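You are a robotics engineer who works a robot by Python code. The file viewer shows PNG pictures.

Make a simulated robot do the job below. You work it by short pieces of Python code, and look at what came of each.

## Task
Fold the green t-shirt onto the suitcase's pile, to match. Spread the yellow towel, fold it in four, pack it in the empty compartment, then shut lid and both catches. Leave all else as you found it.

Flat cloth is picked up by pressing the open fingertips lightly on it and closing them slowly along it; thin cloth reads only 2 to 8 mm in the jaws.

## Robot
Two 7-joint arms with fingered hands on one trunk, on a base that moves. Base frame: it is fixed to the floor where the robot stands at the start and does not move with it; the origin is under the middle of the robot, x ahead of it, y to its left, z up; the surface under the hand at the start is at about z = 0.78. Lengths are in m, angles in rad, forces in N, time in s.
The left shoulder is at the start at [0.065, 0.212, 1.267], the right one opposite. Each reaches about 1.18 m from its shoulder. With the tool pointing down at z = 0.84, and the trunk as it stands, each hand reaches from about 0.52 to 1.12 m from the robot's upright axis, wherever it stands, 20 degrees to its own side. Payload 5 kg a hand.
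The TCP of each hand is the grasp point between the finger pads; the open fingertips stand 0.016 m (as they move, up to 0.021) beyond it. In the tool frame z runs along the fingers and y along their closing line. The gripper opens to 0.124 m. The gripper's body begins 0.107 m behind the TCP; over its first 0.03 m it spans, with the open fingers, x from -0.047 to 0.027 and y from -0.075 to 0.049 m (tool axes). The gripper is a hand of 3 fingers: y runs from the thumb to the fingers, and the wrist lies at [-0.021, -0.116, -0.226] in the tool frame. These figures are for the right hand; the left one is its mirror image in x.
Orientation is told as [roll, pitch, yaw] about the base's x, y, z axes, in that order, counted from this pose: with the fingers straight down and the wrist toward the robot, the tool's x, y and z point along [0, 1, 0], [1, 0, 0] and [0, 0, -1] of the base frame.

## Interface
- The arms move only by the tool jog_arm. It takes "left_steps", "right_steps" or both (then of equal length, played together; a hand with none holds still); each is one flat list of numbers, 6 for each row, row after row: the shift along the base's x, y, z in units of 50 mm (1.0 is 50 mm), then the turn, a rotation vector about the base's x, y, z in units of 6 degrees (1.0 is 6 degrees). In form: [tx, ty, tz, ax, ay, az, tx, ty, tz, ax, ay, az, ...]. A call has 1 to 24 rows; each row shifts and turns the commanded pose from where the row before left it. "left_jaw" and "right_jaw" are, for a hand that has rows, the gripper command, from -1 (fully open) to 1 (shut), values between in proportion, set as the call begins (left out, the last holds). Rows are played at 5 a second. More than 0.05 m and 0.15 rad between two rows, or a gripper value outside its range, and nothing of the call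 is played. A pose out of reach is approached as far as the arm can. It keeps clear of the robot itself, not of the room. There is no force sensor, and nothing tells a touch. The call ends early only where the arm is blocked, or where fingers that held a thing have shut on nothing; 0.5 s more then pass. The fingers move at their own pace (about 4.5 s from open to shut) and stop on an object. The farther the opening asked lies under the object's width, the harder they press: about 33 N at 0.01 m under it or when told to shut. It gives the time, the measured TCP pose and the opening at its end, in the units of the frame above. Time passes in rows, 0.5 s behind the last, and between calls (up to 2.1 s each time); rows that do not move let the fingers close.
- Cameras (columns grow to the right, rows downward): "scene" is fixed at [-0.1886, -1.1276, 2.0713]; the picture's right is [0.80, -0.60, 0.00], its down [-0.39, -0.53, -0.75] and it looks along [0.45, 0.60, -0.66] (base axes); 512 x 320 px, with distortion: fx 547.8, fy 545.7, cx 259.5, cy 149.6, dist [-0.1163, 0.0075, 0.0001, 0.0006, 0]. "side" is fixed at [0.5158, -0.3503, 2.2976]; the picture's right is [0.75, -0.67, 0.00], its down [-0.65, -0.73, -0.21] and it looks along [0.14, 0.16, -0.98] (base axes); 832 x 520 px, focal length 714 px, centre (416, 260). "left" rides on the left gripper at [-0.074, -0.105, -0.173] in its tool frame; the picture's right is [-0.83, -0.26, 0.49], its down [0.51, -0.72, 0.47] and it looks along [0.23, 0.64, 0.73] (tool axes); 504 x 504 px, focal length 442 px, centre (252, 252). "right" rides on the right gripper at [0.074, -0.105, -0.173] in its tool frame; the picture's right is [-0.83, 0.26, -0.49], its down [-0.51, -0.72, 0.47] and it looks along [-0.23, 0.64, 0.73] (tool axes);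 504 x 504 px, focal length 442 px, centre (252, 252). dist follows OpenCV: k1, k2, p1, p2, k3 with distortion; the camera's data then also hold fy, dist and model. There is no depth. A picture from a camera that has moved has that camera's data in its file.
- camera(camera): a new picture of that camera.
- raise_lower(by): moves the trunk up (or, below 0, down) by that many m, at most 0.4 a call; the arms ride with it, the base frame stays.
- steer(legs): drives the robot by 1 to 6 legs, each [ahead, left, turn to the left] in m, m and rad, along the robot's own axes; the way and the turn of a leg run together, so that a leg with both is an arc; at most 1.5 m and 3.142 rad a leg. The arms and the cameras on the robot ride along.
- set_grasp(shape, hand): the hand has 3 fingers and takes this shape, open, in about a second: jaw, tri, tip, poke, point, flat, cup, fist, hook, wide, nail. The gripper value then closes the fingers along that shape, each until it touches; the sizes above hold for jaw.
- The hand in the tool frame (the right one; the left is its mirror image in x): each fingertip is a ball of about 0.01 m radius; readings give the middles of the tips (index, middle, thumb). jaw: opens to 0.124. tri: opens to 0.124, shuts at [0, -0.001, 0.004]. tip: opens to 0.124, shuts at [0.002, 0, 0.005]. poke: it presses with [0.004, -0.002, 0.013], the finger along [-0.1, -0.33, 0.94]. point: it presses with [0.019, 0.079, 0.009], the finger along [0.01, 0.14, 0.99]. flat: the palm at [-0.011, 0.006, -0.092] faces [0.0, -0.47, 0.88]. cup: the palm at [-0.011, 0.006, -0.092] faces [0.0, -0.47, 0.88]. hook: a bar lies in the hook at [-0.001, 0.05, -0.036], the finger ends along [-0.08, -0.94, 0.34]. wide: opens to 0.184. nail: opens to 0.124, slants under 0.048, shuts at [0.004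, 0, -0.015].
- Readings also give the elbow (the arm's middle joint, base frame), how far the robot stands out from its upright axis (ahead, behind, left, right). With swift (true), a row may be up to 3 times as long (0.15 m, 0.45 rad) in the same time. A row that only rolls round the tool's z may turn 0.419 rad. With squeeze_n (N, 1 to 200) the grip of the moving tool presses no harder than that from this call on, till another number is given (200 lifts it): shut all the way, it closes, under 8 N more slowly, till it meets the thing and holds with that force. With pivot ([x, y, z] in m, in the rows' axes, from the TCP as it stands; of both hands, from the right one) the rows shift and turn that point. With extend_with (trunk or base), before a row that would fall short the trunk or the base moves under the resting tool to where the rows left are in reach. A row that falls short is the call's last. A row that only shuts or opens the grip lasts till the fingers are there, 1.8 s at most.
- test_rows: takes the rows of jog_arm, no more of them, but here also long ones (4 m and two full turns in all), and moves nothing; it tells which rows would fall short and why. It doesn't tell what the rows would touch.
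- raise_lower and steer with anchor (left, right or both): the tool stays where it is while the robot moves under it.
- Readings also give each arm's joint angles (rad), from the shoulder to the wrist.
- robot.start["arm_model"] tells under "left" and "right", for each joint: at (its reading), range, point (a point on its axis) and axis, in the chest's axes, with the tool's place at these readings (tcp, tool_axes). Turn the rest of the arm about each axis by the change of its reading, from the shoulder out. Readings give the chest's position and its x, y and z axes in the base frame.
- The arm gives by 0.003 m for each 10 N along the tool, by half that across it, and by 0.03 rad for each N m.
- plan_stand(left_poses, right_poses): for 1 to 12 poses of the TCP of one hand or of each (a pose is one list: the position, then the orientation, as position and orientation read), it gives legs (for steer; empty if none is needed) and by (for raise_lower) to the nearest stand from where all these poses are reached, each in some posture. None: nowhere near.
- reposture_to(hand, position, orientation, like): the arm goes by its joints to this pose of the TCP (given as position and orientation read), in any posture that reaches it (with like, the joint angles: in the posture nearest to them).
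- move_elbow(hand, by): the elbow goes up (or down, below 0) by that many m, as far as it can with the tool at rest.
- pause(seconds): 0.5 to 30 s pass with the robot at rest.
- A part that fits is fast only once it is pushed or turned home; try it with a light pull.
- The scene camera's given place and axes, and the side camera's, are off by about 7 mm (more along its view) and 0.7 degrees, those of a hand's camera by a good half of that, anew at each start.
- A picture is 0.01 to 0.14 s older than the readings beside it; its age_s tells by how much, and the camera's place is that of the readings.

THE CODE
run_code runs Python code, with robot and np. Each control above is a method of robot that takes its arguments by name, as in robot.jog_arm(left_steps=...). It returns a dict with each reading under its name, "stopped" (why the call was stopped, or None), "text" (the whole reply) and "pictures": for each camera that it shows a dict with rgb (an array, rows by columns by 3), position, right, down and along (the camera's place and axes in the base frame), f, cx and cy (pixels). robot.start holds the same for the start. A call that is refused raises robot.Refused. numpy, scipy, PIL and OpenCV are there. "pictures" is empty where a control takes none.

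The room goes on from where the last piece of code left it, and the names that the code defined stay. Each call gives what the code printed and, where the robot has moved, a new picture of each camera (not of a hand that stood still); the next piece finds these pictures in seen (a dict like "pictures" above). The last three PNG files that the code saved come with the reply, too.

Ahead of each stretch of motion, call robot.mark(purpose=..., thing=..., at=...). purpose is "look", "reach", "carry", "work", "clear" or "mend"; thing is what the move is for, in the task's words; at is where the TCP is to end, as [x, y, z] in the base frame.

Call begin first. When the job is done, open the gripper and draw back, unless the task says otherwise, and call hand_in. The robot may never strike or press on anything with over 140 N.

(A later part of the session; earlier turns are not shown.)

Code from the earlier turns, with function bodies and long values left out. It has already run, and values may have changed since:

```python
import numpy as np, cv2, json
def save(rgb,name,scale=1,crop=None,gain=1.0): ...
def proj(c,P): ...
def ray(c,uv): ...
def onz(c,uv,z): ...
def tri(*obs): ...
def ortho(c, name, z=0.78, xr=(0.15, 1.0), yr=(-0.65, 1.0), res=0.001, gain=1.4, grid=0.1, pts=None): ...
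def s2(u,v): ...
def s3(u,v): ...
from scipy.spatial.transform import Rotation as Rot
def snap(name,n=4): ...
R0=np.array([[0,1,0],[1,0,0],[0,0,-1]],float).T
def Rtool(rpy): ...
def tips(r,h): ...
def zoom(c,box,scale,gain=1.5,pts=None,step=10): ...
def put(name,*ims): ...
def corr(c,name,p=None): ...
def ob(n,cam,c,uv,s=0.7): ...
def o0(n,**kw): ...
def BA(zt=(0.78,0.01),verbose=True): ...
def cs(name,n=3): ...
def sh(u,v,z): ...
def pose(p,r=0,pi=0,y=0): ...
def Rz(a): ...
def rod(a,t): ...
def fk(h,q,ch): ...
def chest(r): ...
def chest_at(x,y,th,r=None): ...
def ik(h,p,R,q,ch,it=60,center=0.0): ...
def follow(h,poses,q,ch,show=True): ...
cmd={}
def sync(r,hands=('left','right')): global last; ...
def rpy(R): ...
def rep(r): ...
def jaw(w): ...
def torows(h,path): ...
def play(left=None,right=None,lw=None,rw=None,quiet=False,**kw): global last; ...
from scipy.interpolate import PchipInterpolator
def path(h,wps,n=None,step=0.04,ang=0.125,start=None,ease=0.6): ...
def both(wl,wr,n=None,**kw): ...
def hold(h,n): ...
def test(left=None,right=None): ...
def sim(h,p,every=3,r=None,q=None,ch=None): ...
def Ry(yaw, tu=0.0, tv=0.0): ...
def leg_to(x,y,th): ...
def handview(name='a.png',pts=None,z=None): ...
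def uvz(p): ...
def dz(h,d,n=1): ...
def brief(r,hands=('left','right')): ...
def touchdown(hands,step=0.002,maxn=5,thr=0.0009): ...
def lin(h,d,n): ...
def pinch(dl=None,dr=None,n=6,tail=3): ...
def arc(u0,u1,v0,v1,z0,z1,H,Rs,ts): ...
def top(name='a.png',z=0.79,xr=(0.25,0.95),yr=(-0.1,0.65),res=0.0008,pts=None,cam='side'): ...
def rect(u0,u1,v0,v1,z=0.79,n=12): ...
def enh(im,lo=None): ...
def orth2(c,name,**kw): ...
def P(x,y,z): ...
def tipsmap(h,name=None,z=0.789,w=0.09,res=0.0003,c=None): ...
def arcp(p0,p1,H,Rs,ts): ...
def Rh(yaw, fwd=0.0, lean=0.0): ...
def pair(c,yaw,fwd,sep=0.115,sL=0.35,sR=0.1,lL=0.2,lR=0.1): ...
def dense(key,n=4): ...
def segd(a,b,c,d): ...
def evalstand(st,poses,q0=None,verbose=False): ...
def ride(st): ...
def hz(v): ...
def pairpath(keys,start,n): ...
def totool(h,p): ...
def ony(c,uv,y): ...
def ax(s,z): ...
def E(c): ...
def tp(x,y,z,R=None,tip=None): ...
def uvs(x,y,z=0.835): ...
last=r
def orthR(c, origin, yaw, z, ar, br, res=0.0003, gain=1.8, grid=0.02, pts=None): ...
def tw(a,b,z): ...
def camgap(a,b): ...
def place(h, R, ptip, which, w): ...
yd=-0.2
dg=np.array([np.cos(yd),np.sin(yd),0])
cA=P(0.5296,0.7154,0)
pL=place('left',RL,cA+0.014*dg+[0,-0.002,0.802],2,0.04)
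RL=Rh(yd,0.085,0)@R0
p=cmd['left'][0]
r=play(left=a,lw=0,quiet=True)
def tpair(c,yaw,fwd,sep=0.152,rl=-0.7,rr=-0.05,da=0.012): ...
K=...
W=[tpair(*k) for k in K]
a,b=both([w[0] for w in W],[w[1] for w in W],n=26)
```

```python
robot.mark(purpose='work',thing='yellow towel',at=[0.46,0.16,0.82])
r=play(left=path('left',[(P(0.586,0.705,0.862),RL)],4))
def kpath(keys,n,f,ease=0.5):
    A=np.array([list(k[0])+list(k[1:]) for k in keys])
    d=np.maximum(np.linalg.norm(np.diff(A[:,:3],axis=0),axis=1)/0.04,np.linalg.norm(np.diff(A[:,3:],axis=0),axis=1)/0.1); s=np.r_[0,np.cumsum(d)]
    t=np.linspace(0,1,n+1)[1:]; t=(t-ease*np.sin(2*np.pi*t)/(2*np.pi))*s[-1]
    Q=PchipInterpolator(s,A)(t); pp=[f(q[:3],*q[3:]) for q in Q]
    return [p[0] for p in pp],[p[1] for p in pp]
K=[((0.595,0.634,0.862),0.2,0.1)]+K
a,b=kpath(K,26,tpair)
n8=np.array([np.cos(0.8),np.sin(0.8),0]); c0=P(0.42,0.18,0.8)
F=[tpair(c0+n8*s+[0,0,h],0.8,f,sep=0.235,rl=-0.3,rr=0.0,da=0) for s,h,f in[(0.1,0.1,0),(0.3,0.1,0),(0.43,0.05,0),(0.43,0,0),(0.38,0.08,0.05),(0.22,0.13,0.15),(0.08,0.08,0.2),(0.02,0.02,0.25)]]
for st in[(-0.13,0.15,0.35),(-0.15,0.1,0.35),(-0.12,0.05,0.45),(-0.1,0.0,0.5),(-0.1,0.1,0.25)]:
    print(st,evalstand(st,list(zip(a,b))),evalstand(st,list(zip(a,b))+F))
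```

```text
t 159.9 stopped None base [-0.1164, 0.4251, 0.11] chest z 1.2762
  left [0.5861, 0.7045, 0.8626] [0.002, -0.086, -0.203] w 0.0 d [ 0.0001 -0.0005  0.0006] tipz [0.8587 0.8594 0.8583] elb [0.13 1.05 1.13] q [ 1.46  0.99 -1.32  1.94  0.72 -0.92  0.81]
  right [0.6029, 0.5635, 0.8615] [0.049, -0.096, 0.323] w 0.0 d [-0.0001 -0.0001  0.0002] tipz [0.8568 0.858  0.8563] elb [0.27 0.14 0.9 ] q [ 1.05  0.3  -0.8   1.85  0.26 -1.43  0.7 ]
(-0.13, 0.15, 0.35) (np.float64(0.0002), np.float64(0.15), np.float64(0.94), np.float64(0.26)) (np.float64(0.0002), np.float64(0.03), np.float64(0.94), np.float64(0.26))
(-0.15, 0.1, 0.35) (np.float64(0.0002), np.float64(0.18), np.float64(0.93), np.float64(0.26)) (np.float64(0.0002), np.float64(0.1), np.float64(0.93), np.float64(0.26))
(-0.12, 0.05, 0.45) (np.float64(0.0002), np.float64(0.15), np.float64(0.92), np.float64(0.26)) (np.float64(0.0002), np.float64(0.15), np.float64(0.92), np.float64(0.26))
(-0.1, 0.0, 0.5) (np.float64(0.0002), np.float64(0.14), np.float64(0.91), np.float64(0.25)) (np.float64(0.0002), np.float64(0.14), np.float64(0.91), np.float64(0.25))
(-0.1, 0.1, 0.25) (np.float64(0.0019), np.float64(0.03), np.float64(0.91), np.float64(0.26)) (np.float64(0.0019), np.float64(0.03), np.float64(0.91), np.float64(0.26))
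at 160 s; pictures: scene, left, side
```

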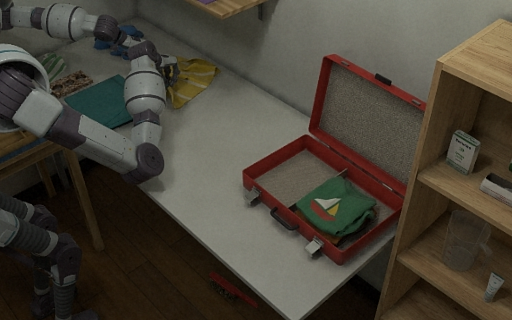

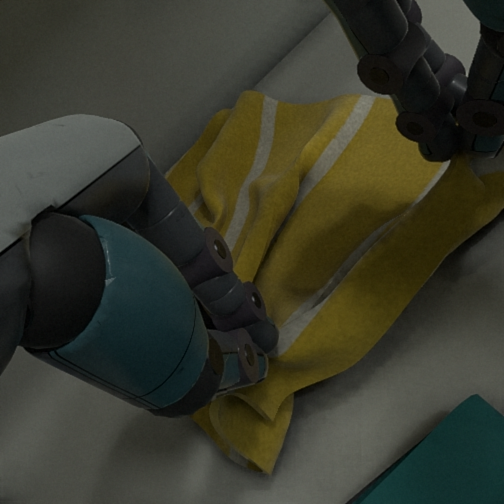

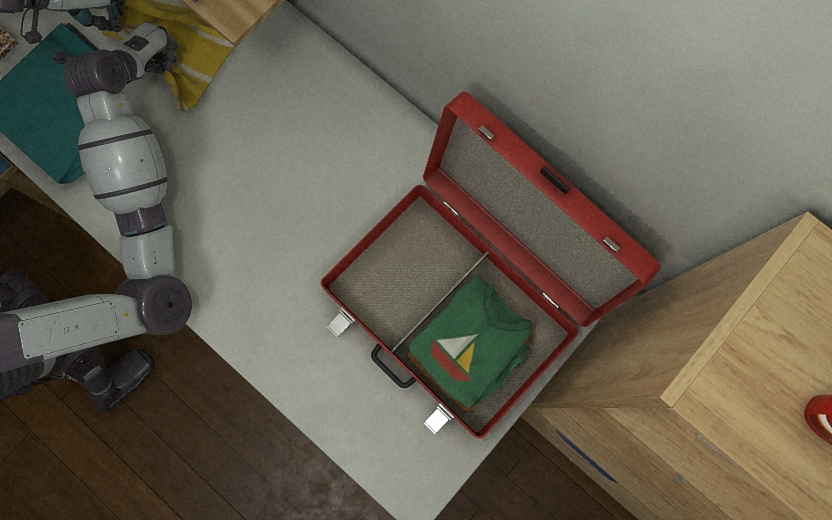

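```python
r=robot.steer(legs=[leg_to(-0.12,0.06,0.45)],anchor='both'); sync(r); rep(r)
mid=(cmd['left'][0]+cmd['right'][0])/2; d=cmd['left'][0]-cmd['right'][0]; y0=np.arctan2(d[1],d[0])-np.pi/2+0.08
K[0]=(tuple(mid),y0,0.1)
a,b=kpath(K,26,tpair)
# blend the hands' present orientations into the plan
def blend(h,p,k=8):
    p0,Rr=cmd[h]; dp=p0-p[0][0]; dr=Rot.from_matrix(Rr@p[0][1].T).as_rotvec()
    return [(q+dp*max(0,1-(i+1)/k),Rot.from_rotvec(dr*max(0,1-(i+1)/k)).as_matrix()@R) for i,(q,R) in enumerate(p)]
a=blend('left',a); b=blend('right',b)
print(camgap(a,b).min(),np.round([np.linalg.norm(p[0]-q[0]) for p,q in zip(a,b)],3))
t=robot.test_rows(left_steps=torows('left',a[1::2]),right_steps=torows('right',b[1::2]))['text']; print(t)
if t.startswith('every row') and not r['stopped']:
    r=play(a,b)
    sd=cs('side',4); _=ortho(sd,'a.png',z=0.79,xr=(0.2,1.0),yr=(-0.1,0.85),res=0.001,grid=0.05)
```

```text
t 167.9 stopped None base [-0.1297, 0.0654, 0.449] chest z 1.2755
  left [0.5836, 0.7099, 0.8616] [-0.002, -0.08, -0.195] w 0.0 d [0. 0. 0.] tipz [0.8578 0.8583 0.8574] elb [0.02 0.71 1.13] q [ 1.61  0.76 -1.3   1.21  1.52 -0.76 -0.32]
  right [0.6011, 0.5688, 0.8611] [0.044, -0.096, 0.325] w 0.0 d [0. 0. 0.] tipz [0.8563 0.8577 0.8559] elb [0.34 0.09 0.96] q [ 1.25 -0.01 -0.8   1.32  0.01 -1.42  0.92]
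0.035 [0.143 0.145 0.146 0.147 0.148 0.15  0.151 0.152 0.152 0.152 0.152 0.152 0.152 0.152 0.152 0.152 0.152 0.152 0.152 0.152 0.152 0.152 0.152 0.152 0.152 0.152]
every row is in reach
left fingertips at the last pose, as now bent (base frame): [[0.351, 0.258, 0.872], [0.352, 0.284, 0.873], [0.341, 0.269, 0.873]]
right fingertips at the last pose, as now bent (base frame): [[0.446, 0.161, 0.871], [0.461, 0.142, 0.872], [0.442, 0.145, 0.871]]
t 174.7 stopped None base [-0.1297, 0.0653, 0.449] chest z 1.2755
  left [0.3496, 0.2668, 0.8755] [0.032, -0.04, 0.099] w 0.0 d [-0.0001 -0.0005  0.0005] tipz [0.8713 0.8726 0.8717] elb [0.04 0.67 1.06] q [ 1.46  0.65 -1.5   2.36  0.42 -1.53  1.28]
  right [0.4504, 0.1524, 0.8755] [0.002, -0.051, 0.749] w 0.0 d [ 0.0001 -0.0003  0.0005] tipz [0.8702 0.8727 0.8707] elb [ 0.26 -0.35  0.94] q [ 0.64  0.8  -0.46  2.37  0.52 -1.4   0.58]
at 175 s; pictures: scene, right, left, side, a.png
```

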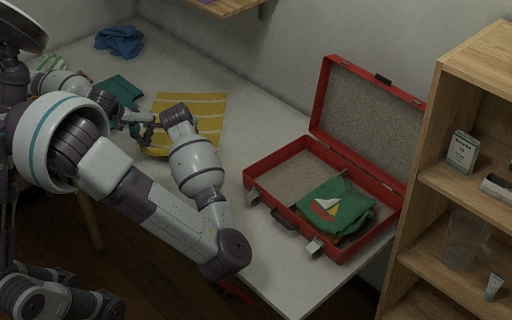

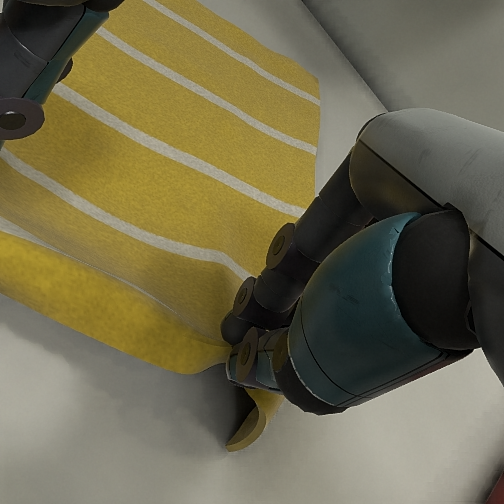

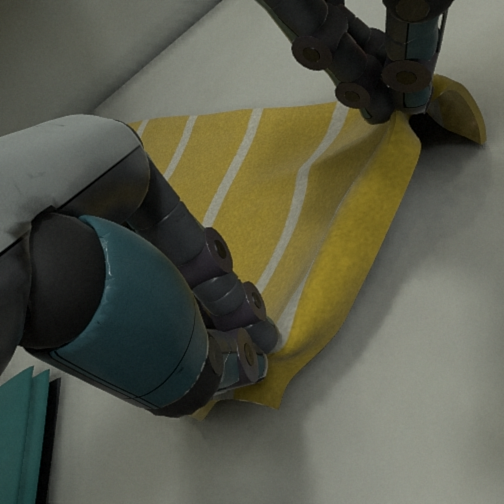

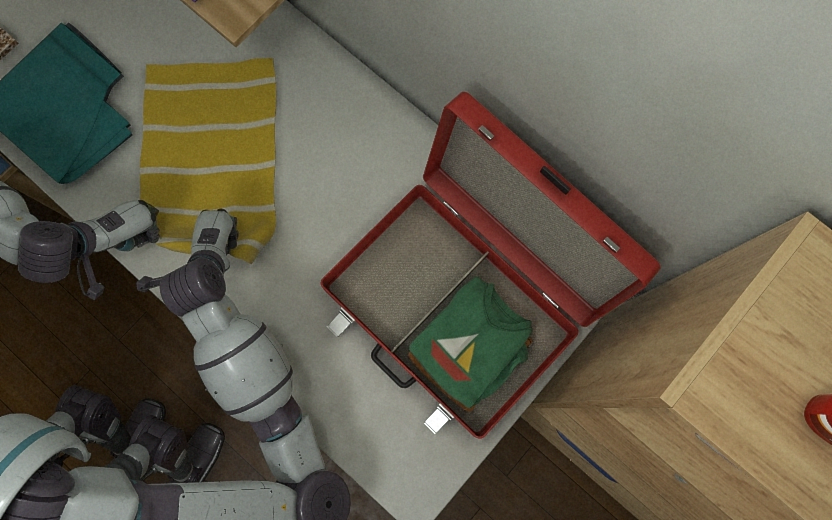

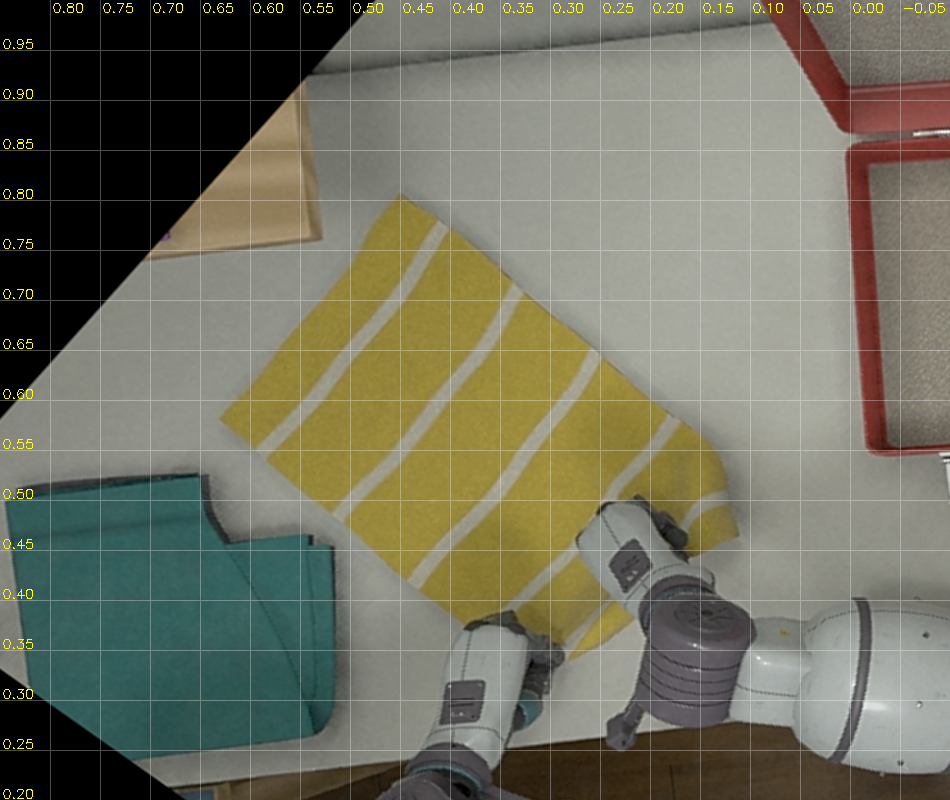

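```python
RL=Rh(0.11,0.05)@R0; RR_=Rh(0.82,0.05,-0.05)@R0
a,b=both([(P(0.338,0.252,0.845),RL),(P(0.332,0.252,0.810),RL)],[(P(0.437,0.142,0.845),RR_),(P(0.432,0.154,0.810),RR_)],n=7); print(camgap(a,b))
r=play(a,b,quiet=True)
robot.mark(purpose='clear',thing='yellow towel',at=[0.55,0.18,0.92])
a=lin('left',[0,0,0.014],6); b=lin('right',[0,0,0.014],6)
a+=path('left',[(P(0.335,0.26,0.86),RL),(P(0.40,0.42,0.92),Ry(0.45))],9,start=a[-1]); b+=path('right',[(P(0.44,0.155,0.86),RR_),(P(0.63,0.20,0.92),Ry(0.89))],9,start=b[-1])
print(len(a),len(b),camgap(a,b).min())
r=play(a,b,lw=0.04,rw=0.04)
sd=cs('side',4); _=ortho(sd,'a.png',z=0.789,xr=(0.2,0.9),yr=(-0.05,0.7),res=0.0008,grid=0.05)
```

```text
[0.041 0.039 0.037 0.036 0.034 0.031 0.028]
15 15 0.028
t 180.1 stopped None base [-0.1297, 0.0653, 0.449] chest z 1.2743
  left [0.3997, 0.4197, 0.9213] [-0.002, 0.002, 0.45] w 0.0371 d [-0.0003 -0.0003  0.0013] tipz [0.9159 0.916  0.9179] elb [-0.01  0.72  1.11] q [ 1.52  0.81 -1.32  2.23  0.62 -1.53  1.34]
  right [0.6302, 0.1997, 0.9194] [-0.002, 0.003, 0.893] w 0.0399 d [ 0.0002 -0.0003 -0.0006] tipz [0.9144 0.9145 0.9156] elb [ 0.37 -0.26  0.97] q [ 1.03  0.7  -0.49  1.9   0.82 -1.4   0.2 ]
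at 180 s; pictures: scene, right, left, side, a.png
```

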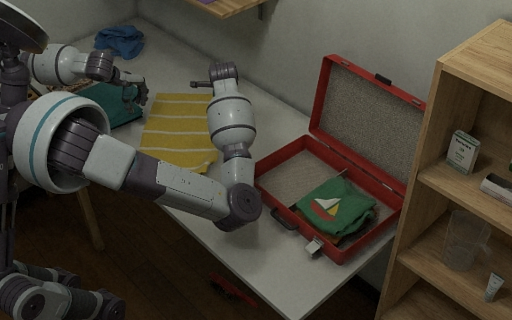

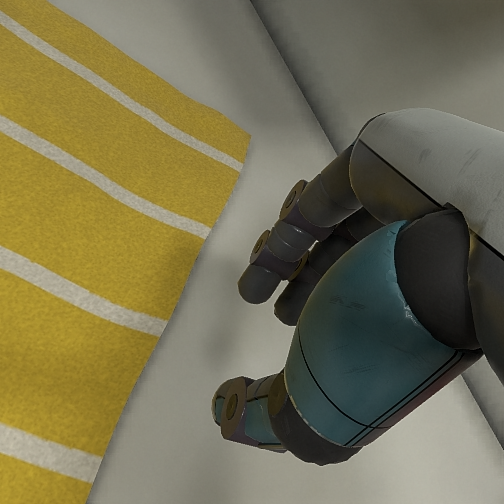

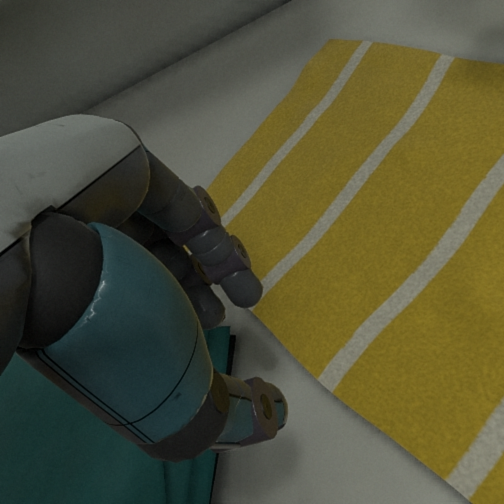

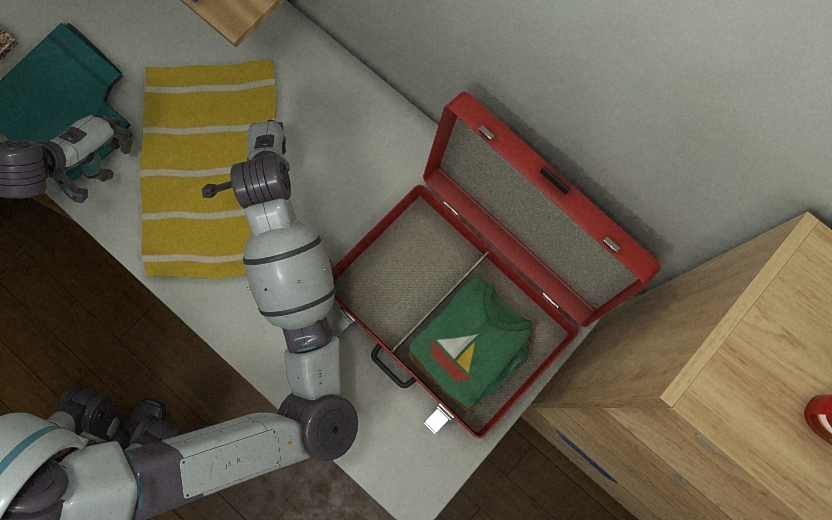

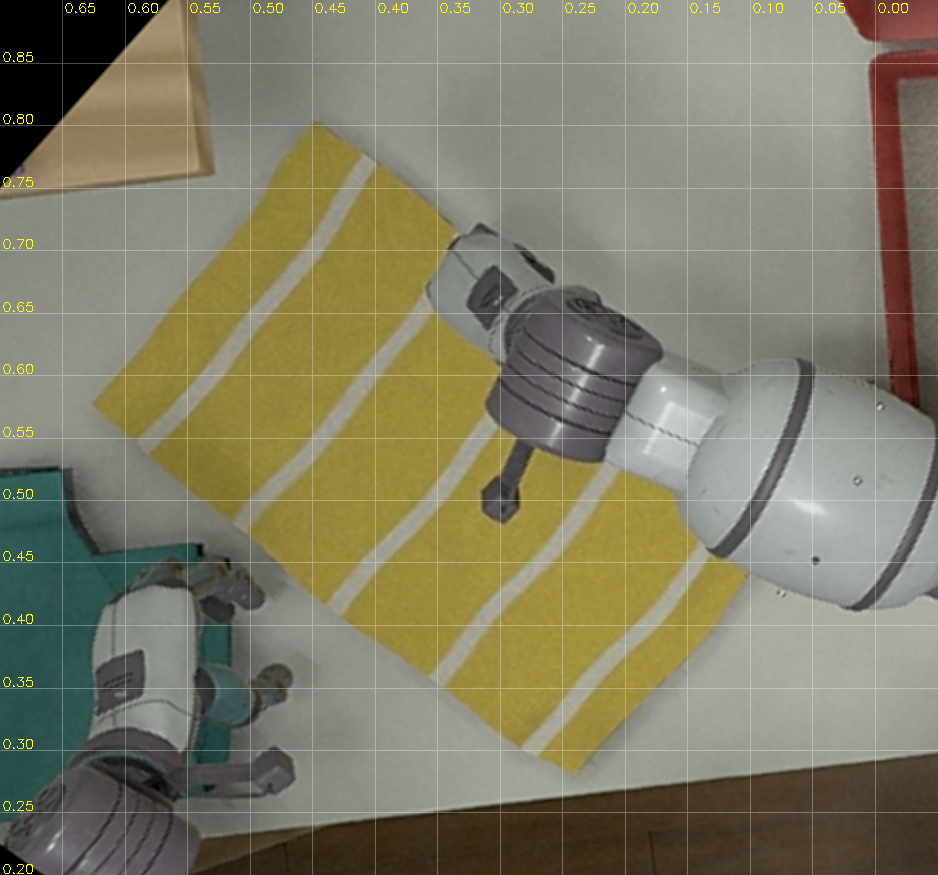

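```python
sc=cs('scene',10); sd=cs('side',8)
put('a.png',zoom(sc,(130,85,245,190),7,gain=1.6),zoom(sd,(200,240,280,300),8,gain=1.6))
```

```text
at 180 s; pictures: a.png
```

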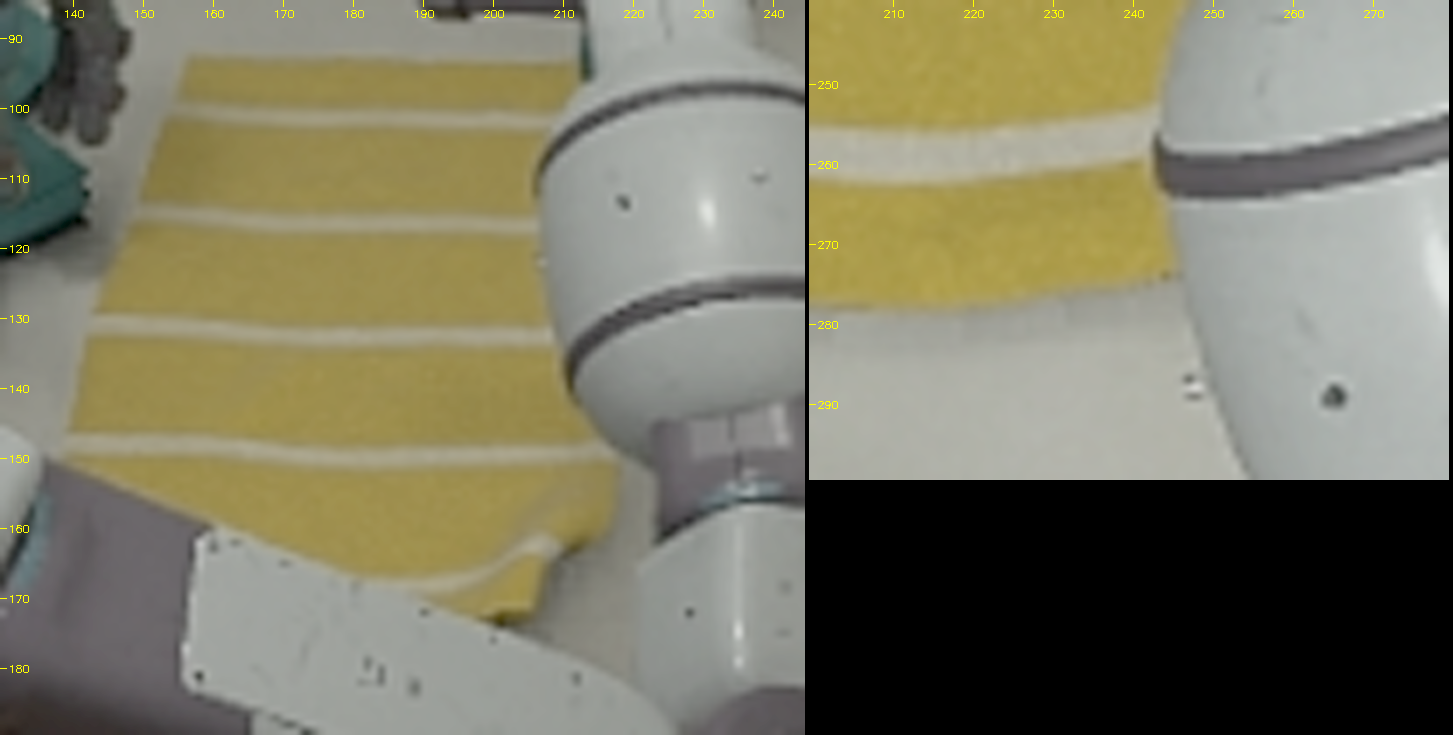

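```python
PSI=0.885; N=np.array([np.cos(PSI),np.sin(PSI),0]); M=np.array([-np.sin(PSI),np.cos(PSI),0])
print([np.round(onz(sc,uv,0.795),3) for uv in[(205.5,171.5),(207,164.5),(216,159),(200,172)]])
robot.mark(purpose='mend',thing='yellow towel',at=[0.49,0.11,0.80])
b=path('right',[(P(0.505,0.075,0.87),Ry(1.1))],8); sim('right',b)
r=play(right=b)
cr=cs('right',4); sd=cs('side',4); sc=cs('scene',6)
C0=P(0.4875,0.0635,0)
put('a.png',orthR(cr,C0,PSI,0.789,(-0.04,0.18),(-0.05,0.2),pts=tips(r,'right')),zoom(sc,(170,135,235,190),10,gain=1.6))
```

```text
[array([0.478, 0.09 , 0.795]), array([0.502, 0.117, 0.795]), array([0.543, 0.122, 0.795]), array([0.462, 0.099, 0.795])]
right maxerr 0.0000 minmarg 0.31 min elbow z 0.97 end q [ 0.59  1.01 -0.31  2.21  1.02 -1.16  0.06] elb [ 0.27 -0.42  1.01]
t 182.3 stopped None base [-0.1298, 0.0653, 0.449] chest z 1.2744
  left [0.3995, 0.4198, 0.9213] [-0.002, 0.0, 0.45] w 0.0371 d [-0.0005 -0.0002  0.0013] tipz [0.9159 0.9161 0.9178] elb [-0.01  0.72  1.11] q [ 1.52  0.81 -1.32  2.23  0.61 -1.53  1.34]
  right [0.5051, 0.0748, 0.8704] [-0.004, -0.004, 1.1] w 0.0399 d [ 0.0001 -0.0002  0.0004] tipz [0.8656 0.8658 0.8664] elb [ 0.27 -0.42  1.01] q [ 0.59  1.02 -0.31  2.21  1.01 -1.15  0.06]
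at 182 s; pictures: scene, right, side, a.png
```

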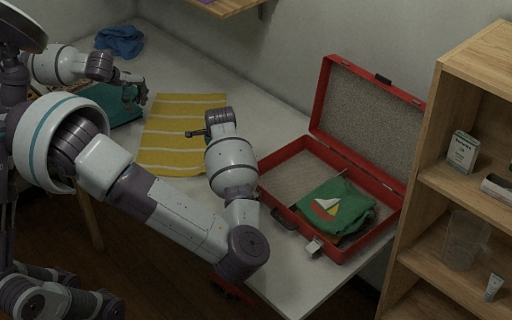

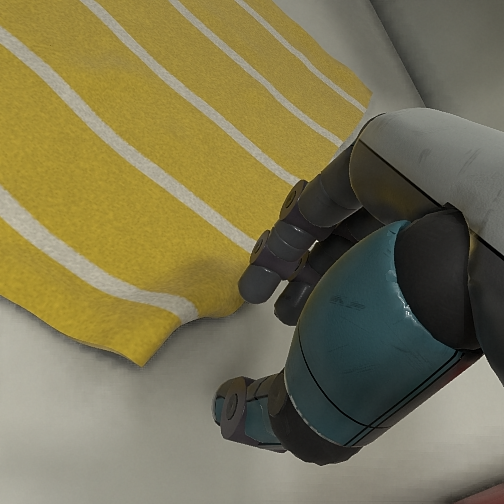

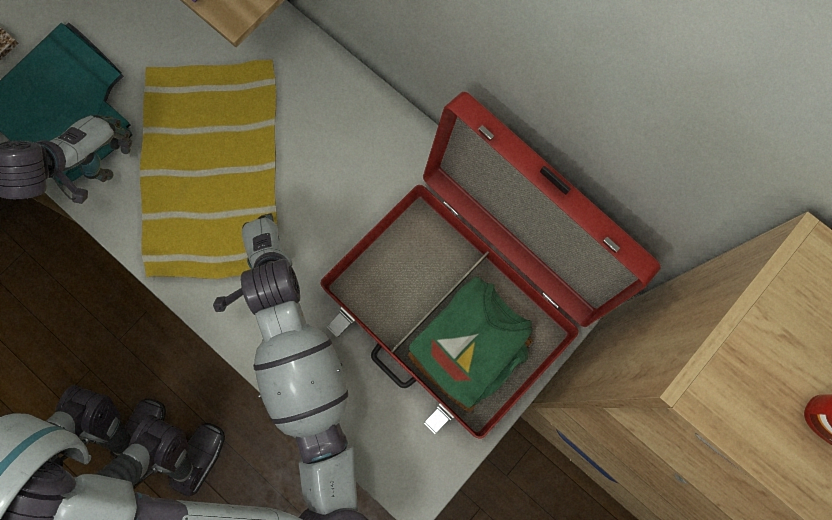

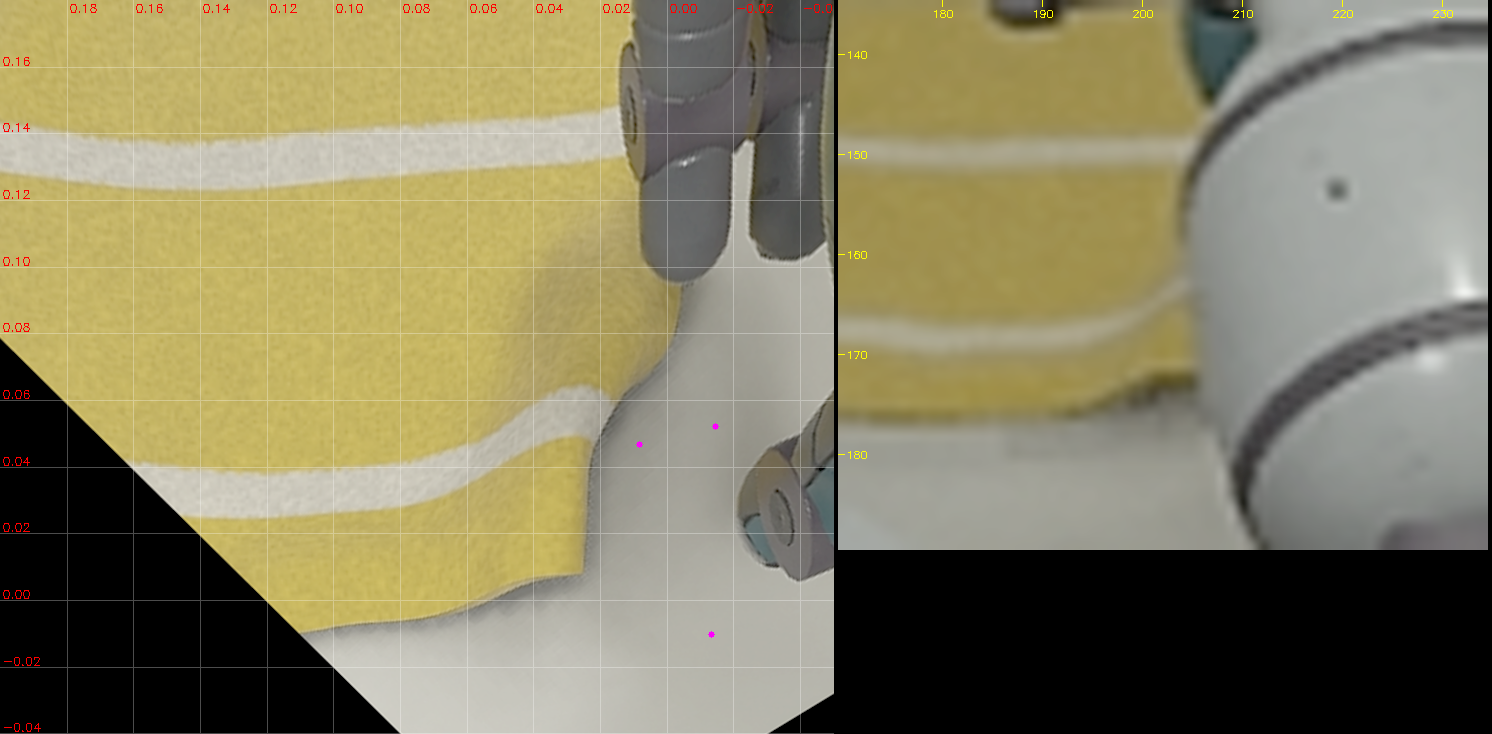

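```python
def tc(a,b,z): p=C0+a*N+b*M; p[2]=z; return p
RR_=Rh(PSI+0.05,0.025)@R0
pR=place('right',RR_,tc(0.003,0.082,0.8005),2,0.04)
r=play(right=path('right',[(pR+[0,0,0.025],RR_),(pR,RR_)],7),quiet=True); brief(r,['right'])
r=touchdown(['right'],step=0.002,maxn=4,thr=0.0016); print(tips(r,'right')[:,2])
b=lin('right',0.017*N,7); b+=[b[-1]]*3
RR2=Rh(PSI+0.05,0.05,-0.3)@R0
b+=path('right',[(b[-1][0]+[0,0,0.045]+0.012*M+0.005*N,RR2)],5,start=b[-1])
sim('right',b)
r=play(right=b,rw=0)
sc=cs('scene',6); cr=cs('right',2); sd=cs('side',4)
put('a.png',zoom(sd,(200,210,300,310),7,gain=1.6),zoom(sc,(170,135,235,190),10,gain=1.6))
```

```text
r cmdz 0.8047 d [ 0.5 -0.  -0.1] ori [-2.  1. -1.] tips [4.9 4.8 3.9]
r cmdz 0.8027 d [ 0.2 -0.2 -0. ] ori [-2.  1. -1.] tips [4.9 4.8 3.9]
r cmdz 0.8007 d [ 0.2 -0.   0.9] ori [-2.  1. -1.] tips [4.9 4.8 2.8]
r cmdz 0.7987 d [ 0.  -0.2  2.2] ori [-2.  1. -1.] tips [4.9 3.3 2.8]
right touch at 0.7987 0.0023 0.0015
[0.7967 0.7983 0.7974]
right maxerr 0.0000 minmarg 0.15 min elbow z 0.91 end q [ 0.66  0.72 -0.6   2.36  0.25 -1.45  0.33] elb [ 0.26 -0.32  0.91]
t 188.9 stopped None base [-0.1297, 0.0653, 0.449] chest z 1.2744
  left [0.3998, 0.4198, 0.9214] [-0.002, 0.0, 0.45] w 0.0371 d [-0.0002 -0.0002  0.0014] tipz [0.916  0.9162 0.9179] elb [-0.01  0.72  1.11] q [ 1.52  0.81 -1.32  2.23  0.61 -1.53  1.34]
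  right [0.448, 0.166, 0.8445] [-0.302, -0.047, 0.935] w 0.0 d [-0.0003 -0.0004  0.0008] tipz [0.8373 0.8451 0.8398] elb [ 0.26 -0.32  0.91] q [ 0.66  0.72 -0.6   2.37  0.25 -1.45  0.33]
at 189 s; pictures: scene, right, side, a.png
```

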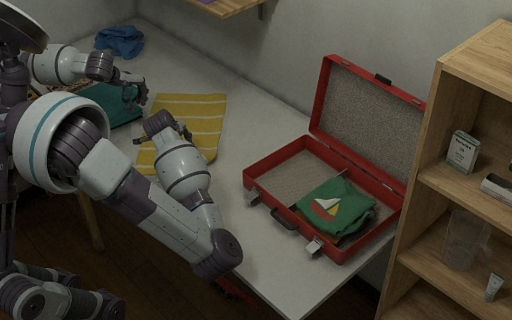

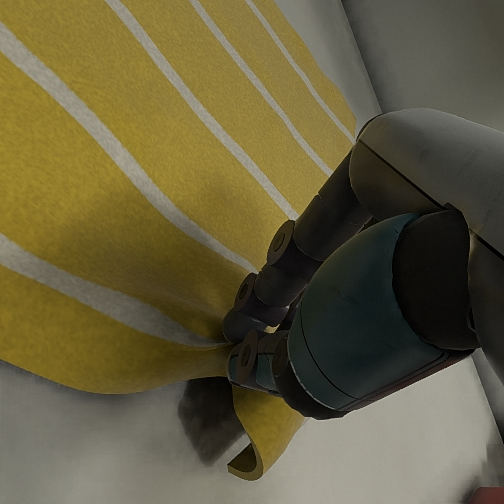

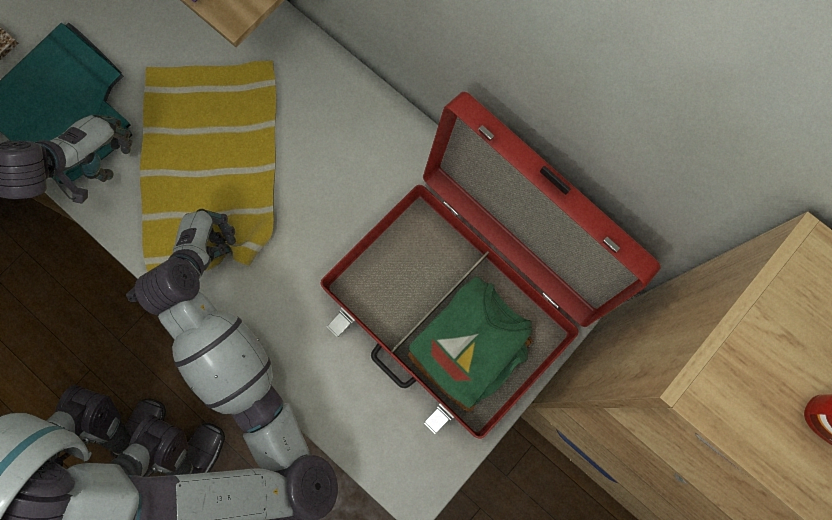

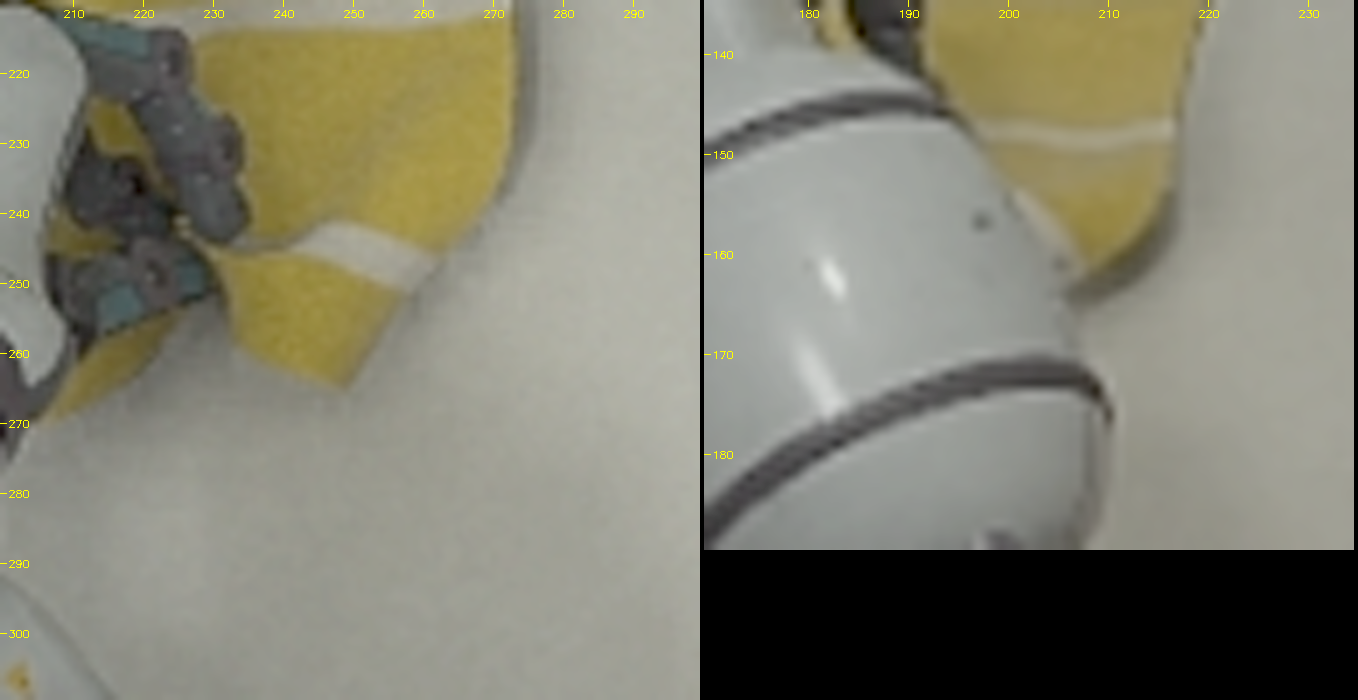

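```python
p,e=tri((cr,(258,477)),(sd,(249,265))); print(p,e,(p-C0)@N,(p-C0)@M)
for z in(0.787,0.795,0.805): q=onz(cr,(228,465),z); print(z,(q-C0)@N,(q-C0)@M)
put('a.png',zoom(cr,(160,340,330,500),5,gain=1.8,step=20))
```

```text
[0.4603 0.1036 0.8145] [0.0004439382671633456, 0.00044393826716329887] 0.013801058463509836 0.04639817698670155
0.787 0.021639702231309725 0.043923445020192124
0.795 0.01812986790490821 0.050807013245347525
0.805 0.0137425749969063 0.0594114735267918
at 189 s; pictures: a.png
```

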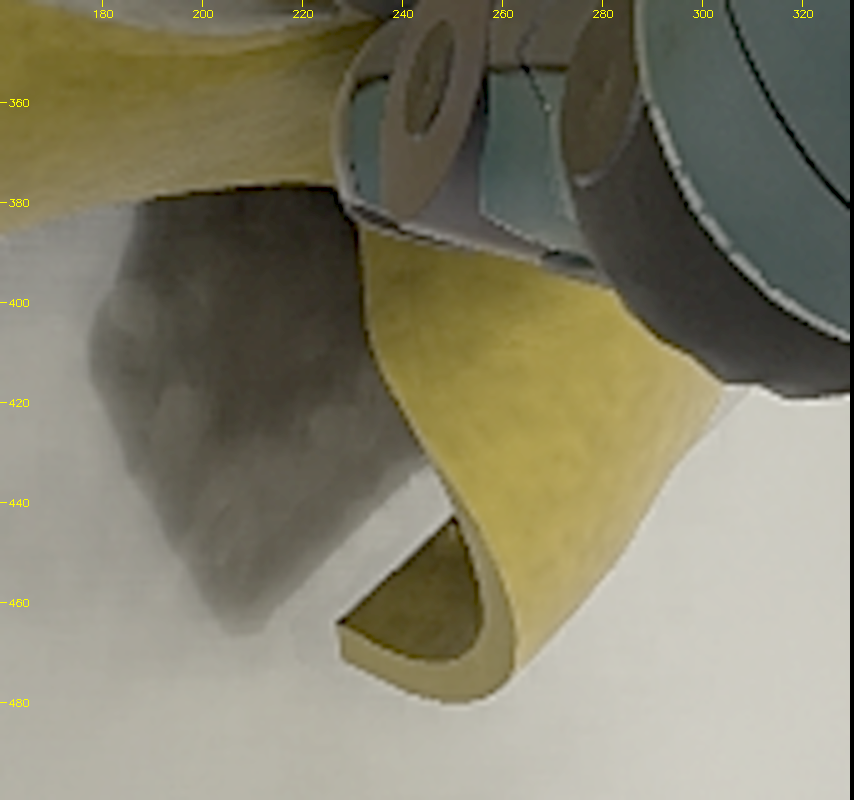

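```python
p0=cmd['right'][0]; a0=(p0-C0)@N; b0=(p0-C0)@M; print(a0,b0)
Rr=lambda l,f=0.05:Rh(PSI+0.05,f,l)@R0
b=path('right',[(tc(a0-0.006,b0-0.018,0.838),Rr(-0.5)),(tc(a0-0.006,b0-0.012,0.818),Rr(-0.5)),(tc(a0+0.008,b0+0.028,0.810),Rr(-0.3))],11)
sim('right',b)
r=play(right=b)
cr=cs('right',2); sd=cs('side',4)
put('a.png',zoom(sd,(190,210,290,310),7,gain=1.6),zoom(cr,(160,300,360,500),3.5,gain=1.8,step=20))
```

```text
0.05486576347094204 0.09549453382602577
right maxerr 0.0002 minmarg 0.14 min elbow z 0.89 end q [ 0.64  0.66 -0.67  2.32  0.15 -1.43  0.35] elb [ 0.24 -0.3   0.89]
t 191.9 stopped None base [-0.1297, 0.0653, 0.449] chest z 1.2748
  left [0.3998, 0.4198, 0.9213] [-0.002, 0.0, 0.45] w 0.0371 d [-0.0002 -0.0002  0.0013] tipz [0.9159 0.9161 0.9178] elb [-0.01  0.72  1.11] q [ 1.52  0.81 -1.32  2.23  0.61 -1.53  1.34]
  right [0.4316, 0.1903, 0.8107] [-0.298, -0.046, 0.934] w 0.0 d [-0.0001 -0.0001  0.0007] tipz [0.8038 0.8116 0.806 ] elb [ 0.24 -0.3   0.89] q [ 0.64  0.67 -0.67  2.32  0.15 -1.43  0.35]
at 192 s; pictures: scene, right, side, a.png
```

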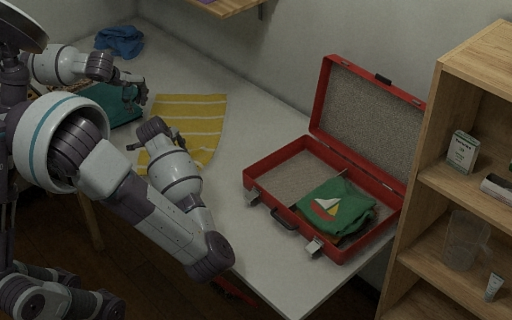

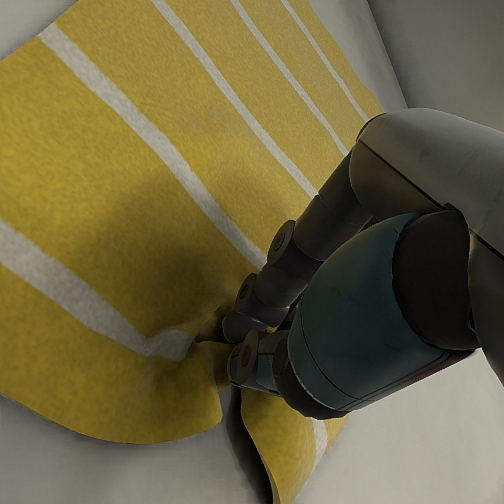

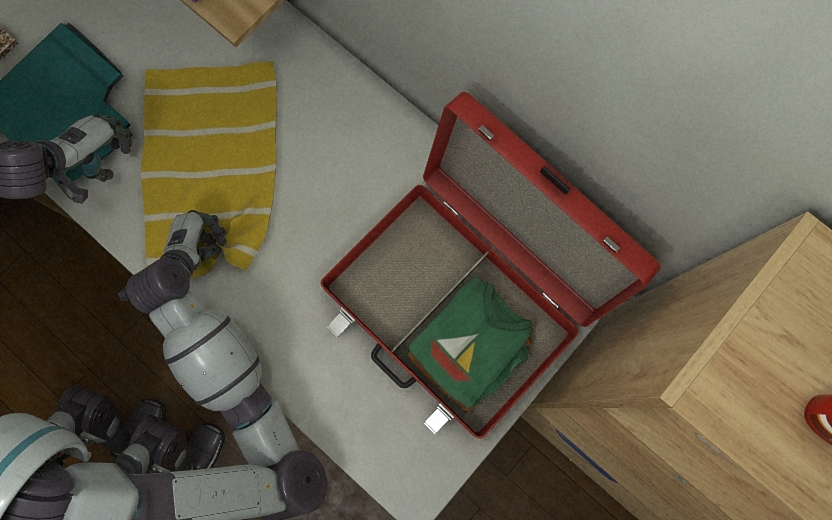

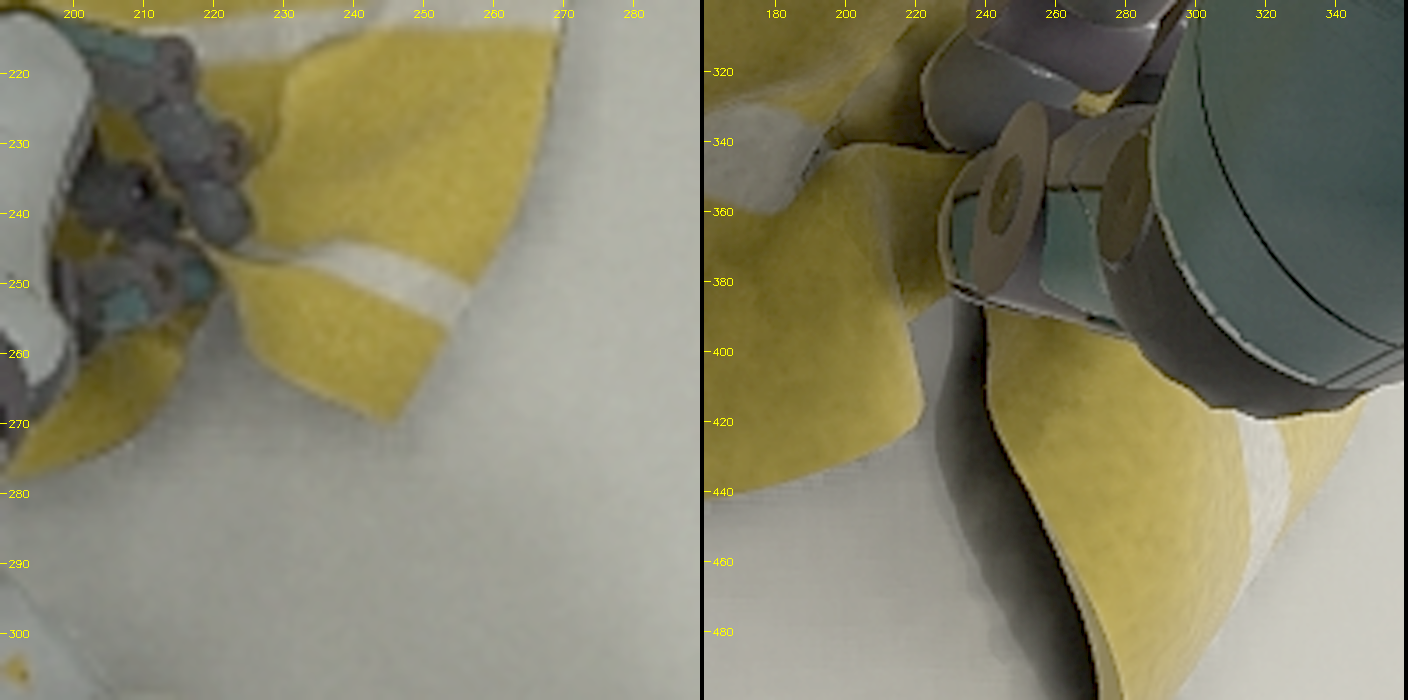

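```python
b=path('right',[(tc(0.046,0.079,0.812),Rr(0.0,0.03))],6)
r=play(right=b,quiet=True)
robot.mark(purpose='clear',thing='yellow towel',at=[0.56,0.22,0.90])
b=lin('right',[0,0,0.014],6)
b+=path('right',[(tc(0.046,0.075,0.865),Rr(0,0)),(tc(0.085,0.02,0.90),Rr(0,0))],6,start=b[-1])
r=play(right=b,rw=0.04)
cr=cs('right',3); sd=cs('side',4); sc=cs('scene',6)
put('a.png',orthR(cr,C0,PSI,0.789,(-0.04,0.18),(-0.05,0.2),pts=tips(r,'right')),zoom(sc,(130,85,245,190),6,gain=1.6))
```

```text
t 196.3 stopped None base [-0.1297, 0.0653, 0.449] chest z 1.2748
  left [0.3999, 0.4197, 0.9211] [-0.002, 0.0, 0.45] w 0.0371 d [-0.0001 -0.0003  0.0011] tipz [0.9157 0.9159 0.9176] elb [-0.01  0.72  1.11] q [ 1.52  0.81 -1.32  2.23  0.61 -1.53  1.34]
  right [0.5262, 0.1417, 0.9002] [0.002, 0.0, 0.935] w 0.042 d [ 0.0003 -0.0002  0.0002] tipz [0.8952 0.8957 0.8967] elb [ 0.31 -0.34  0.97] q [ 0.78  0.84 -0.4   2.18  0.83 -1.36  0.28]
at 196 s; pictures: scene, right, side, a.png
```

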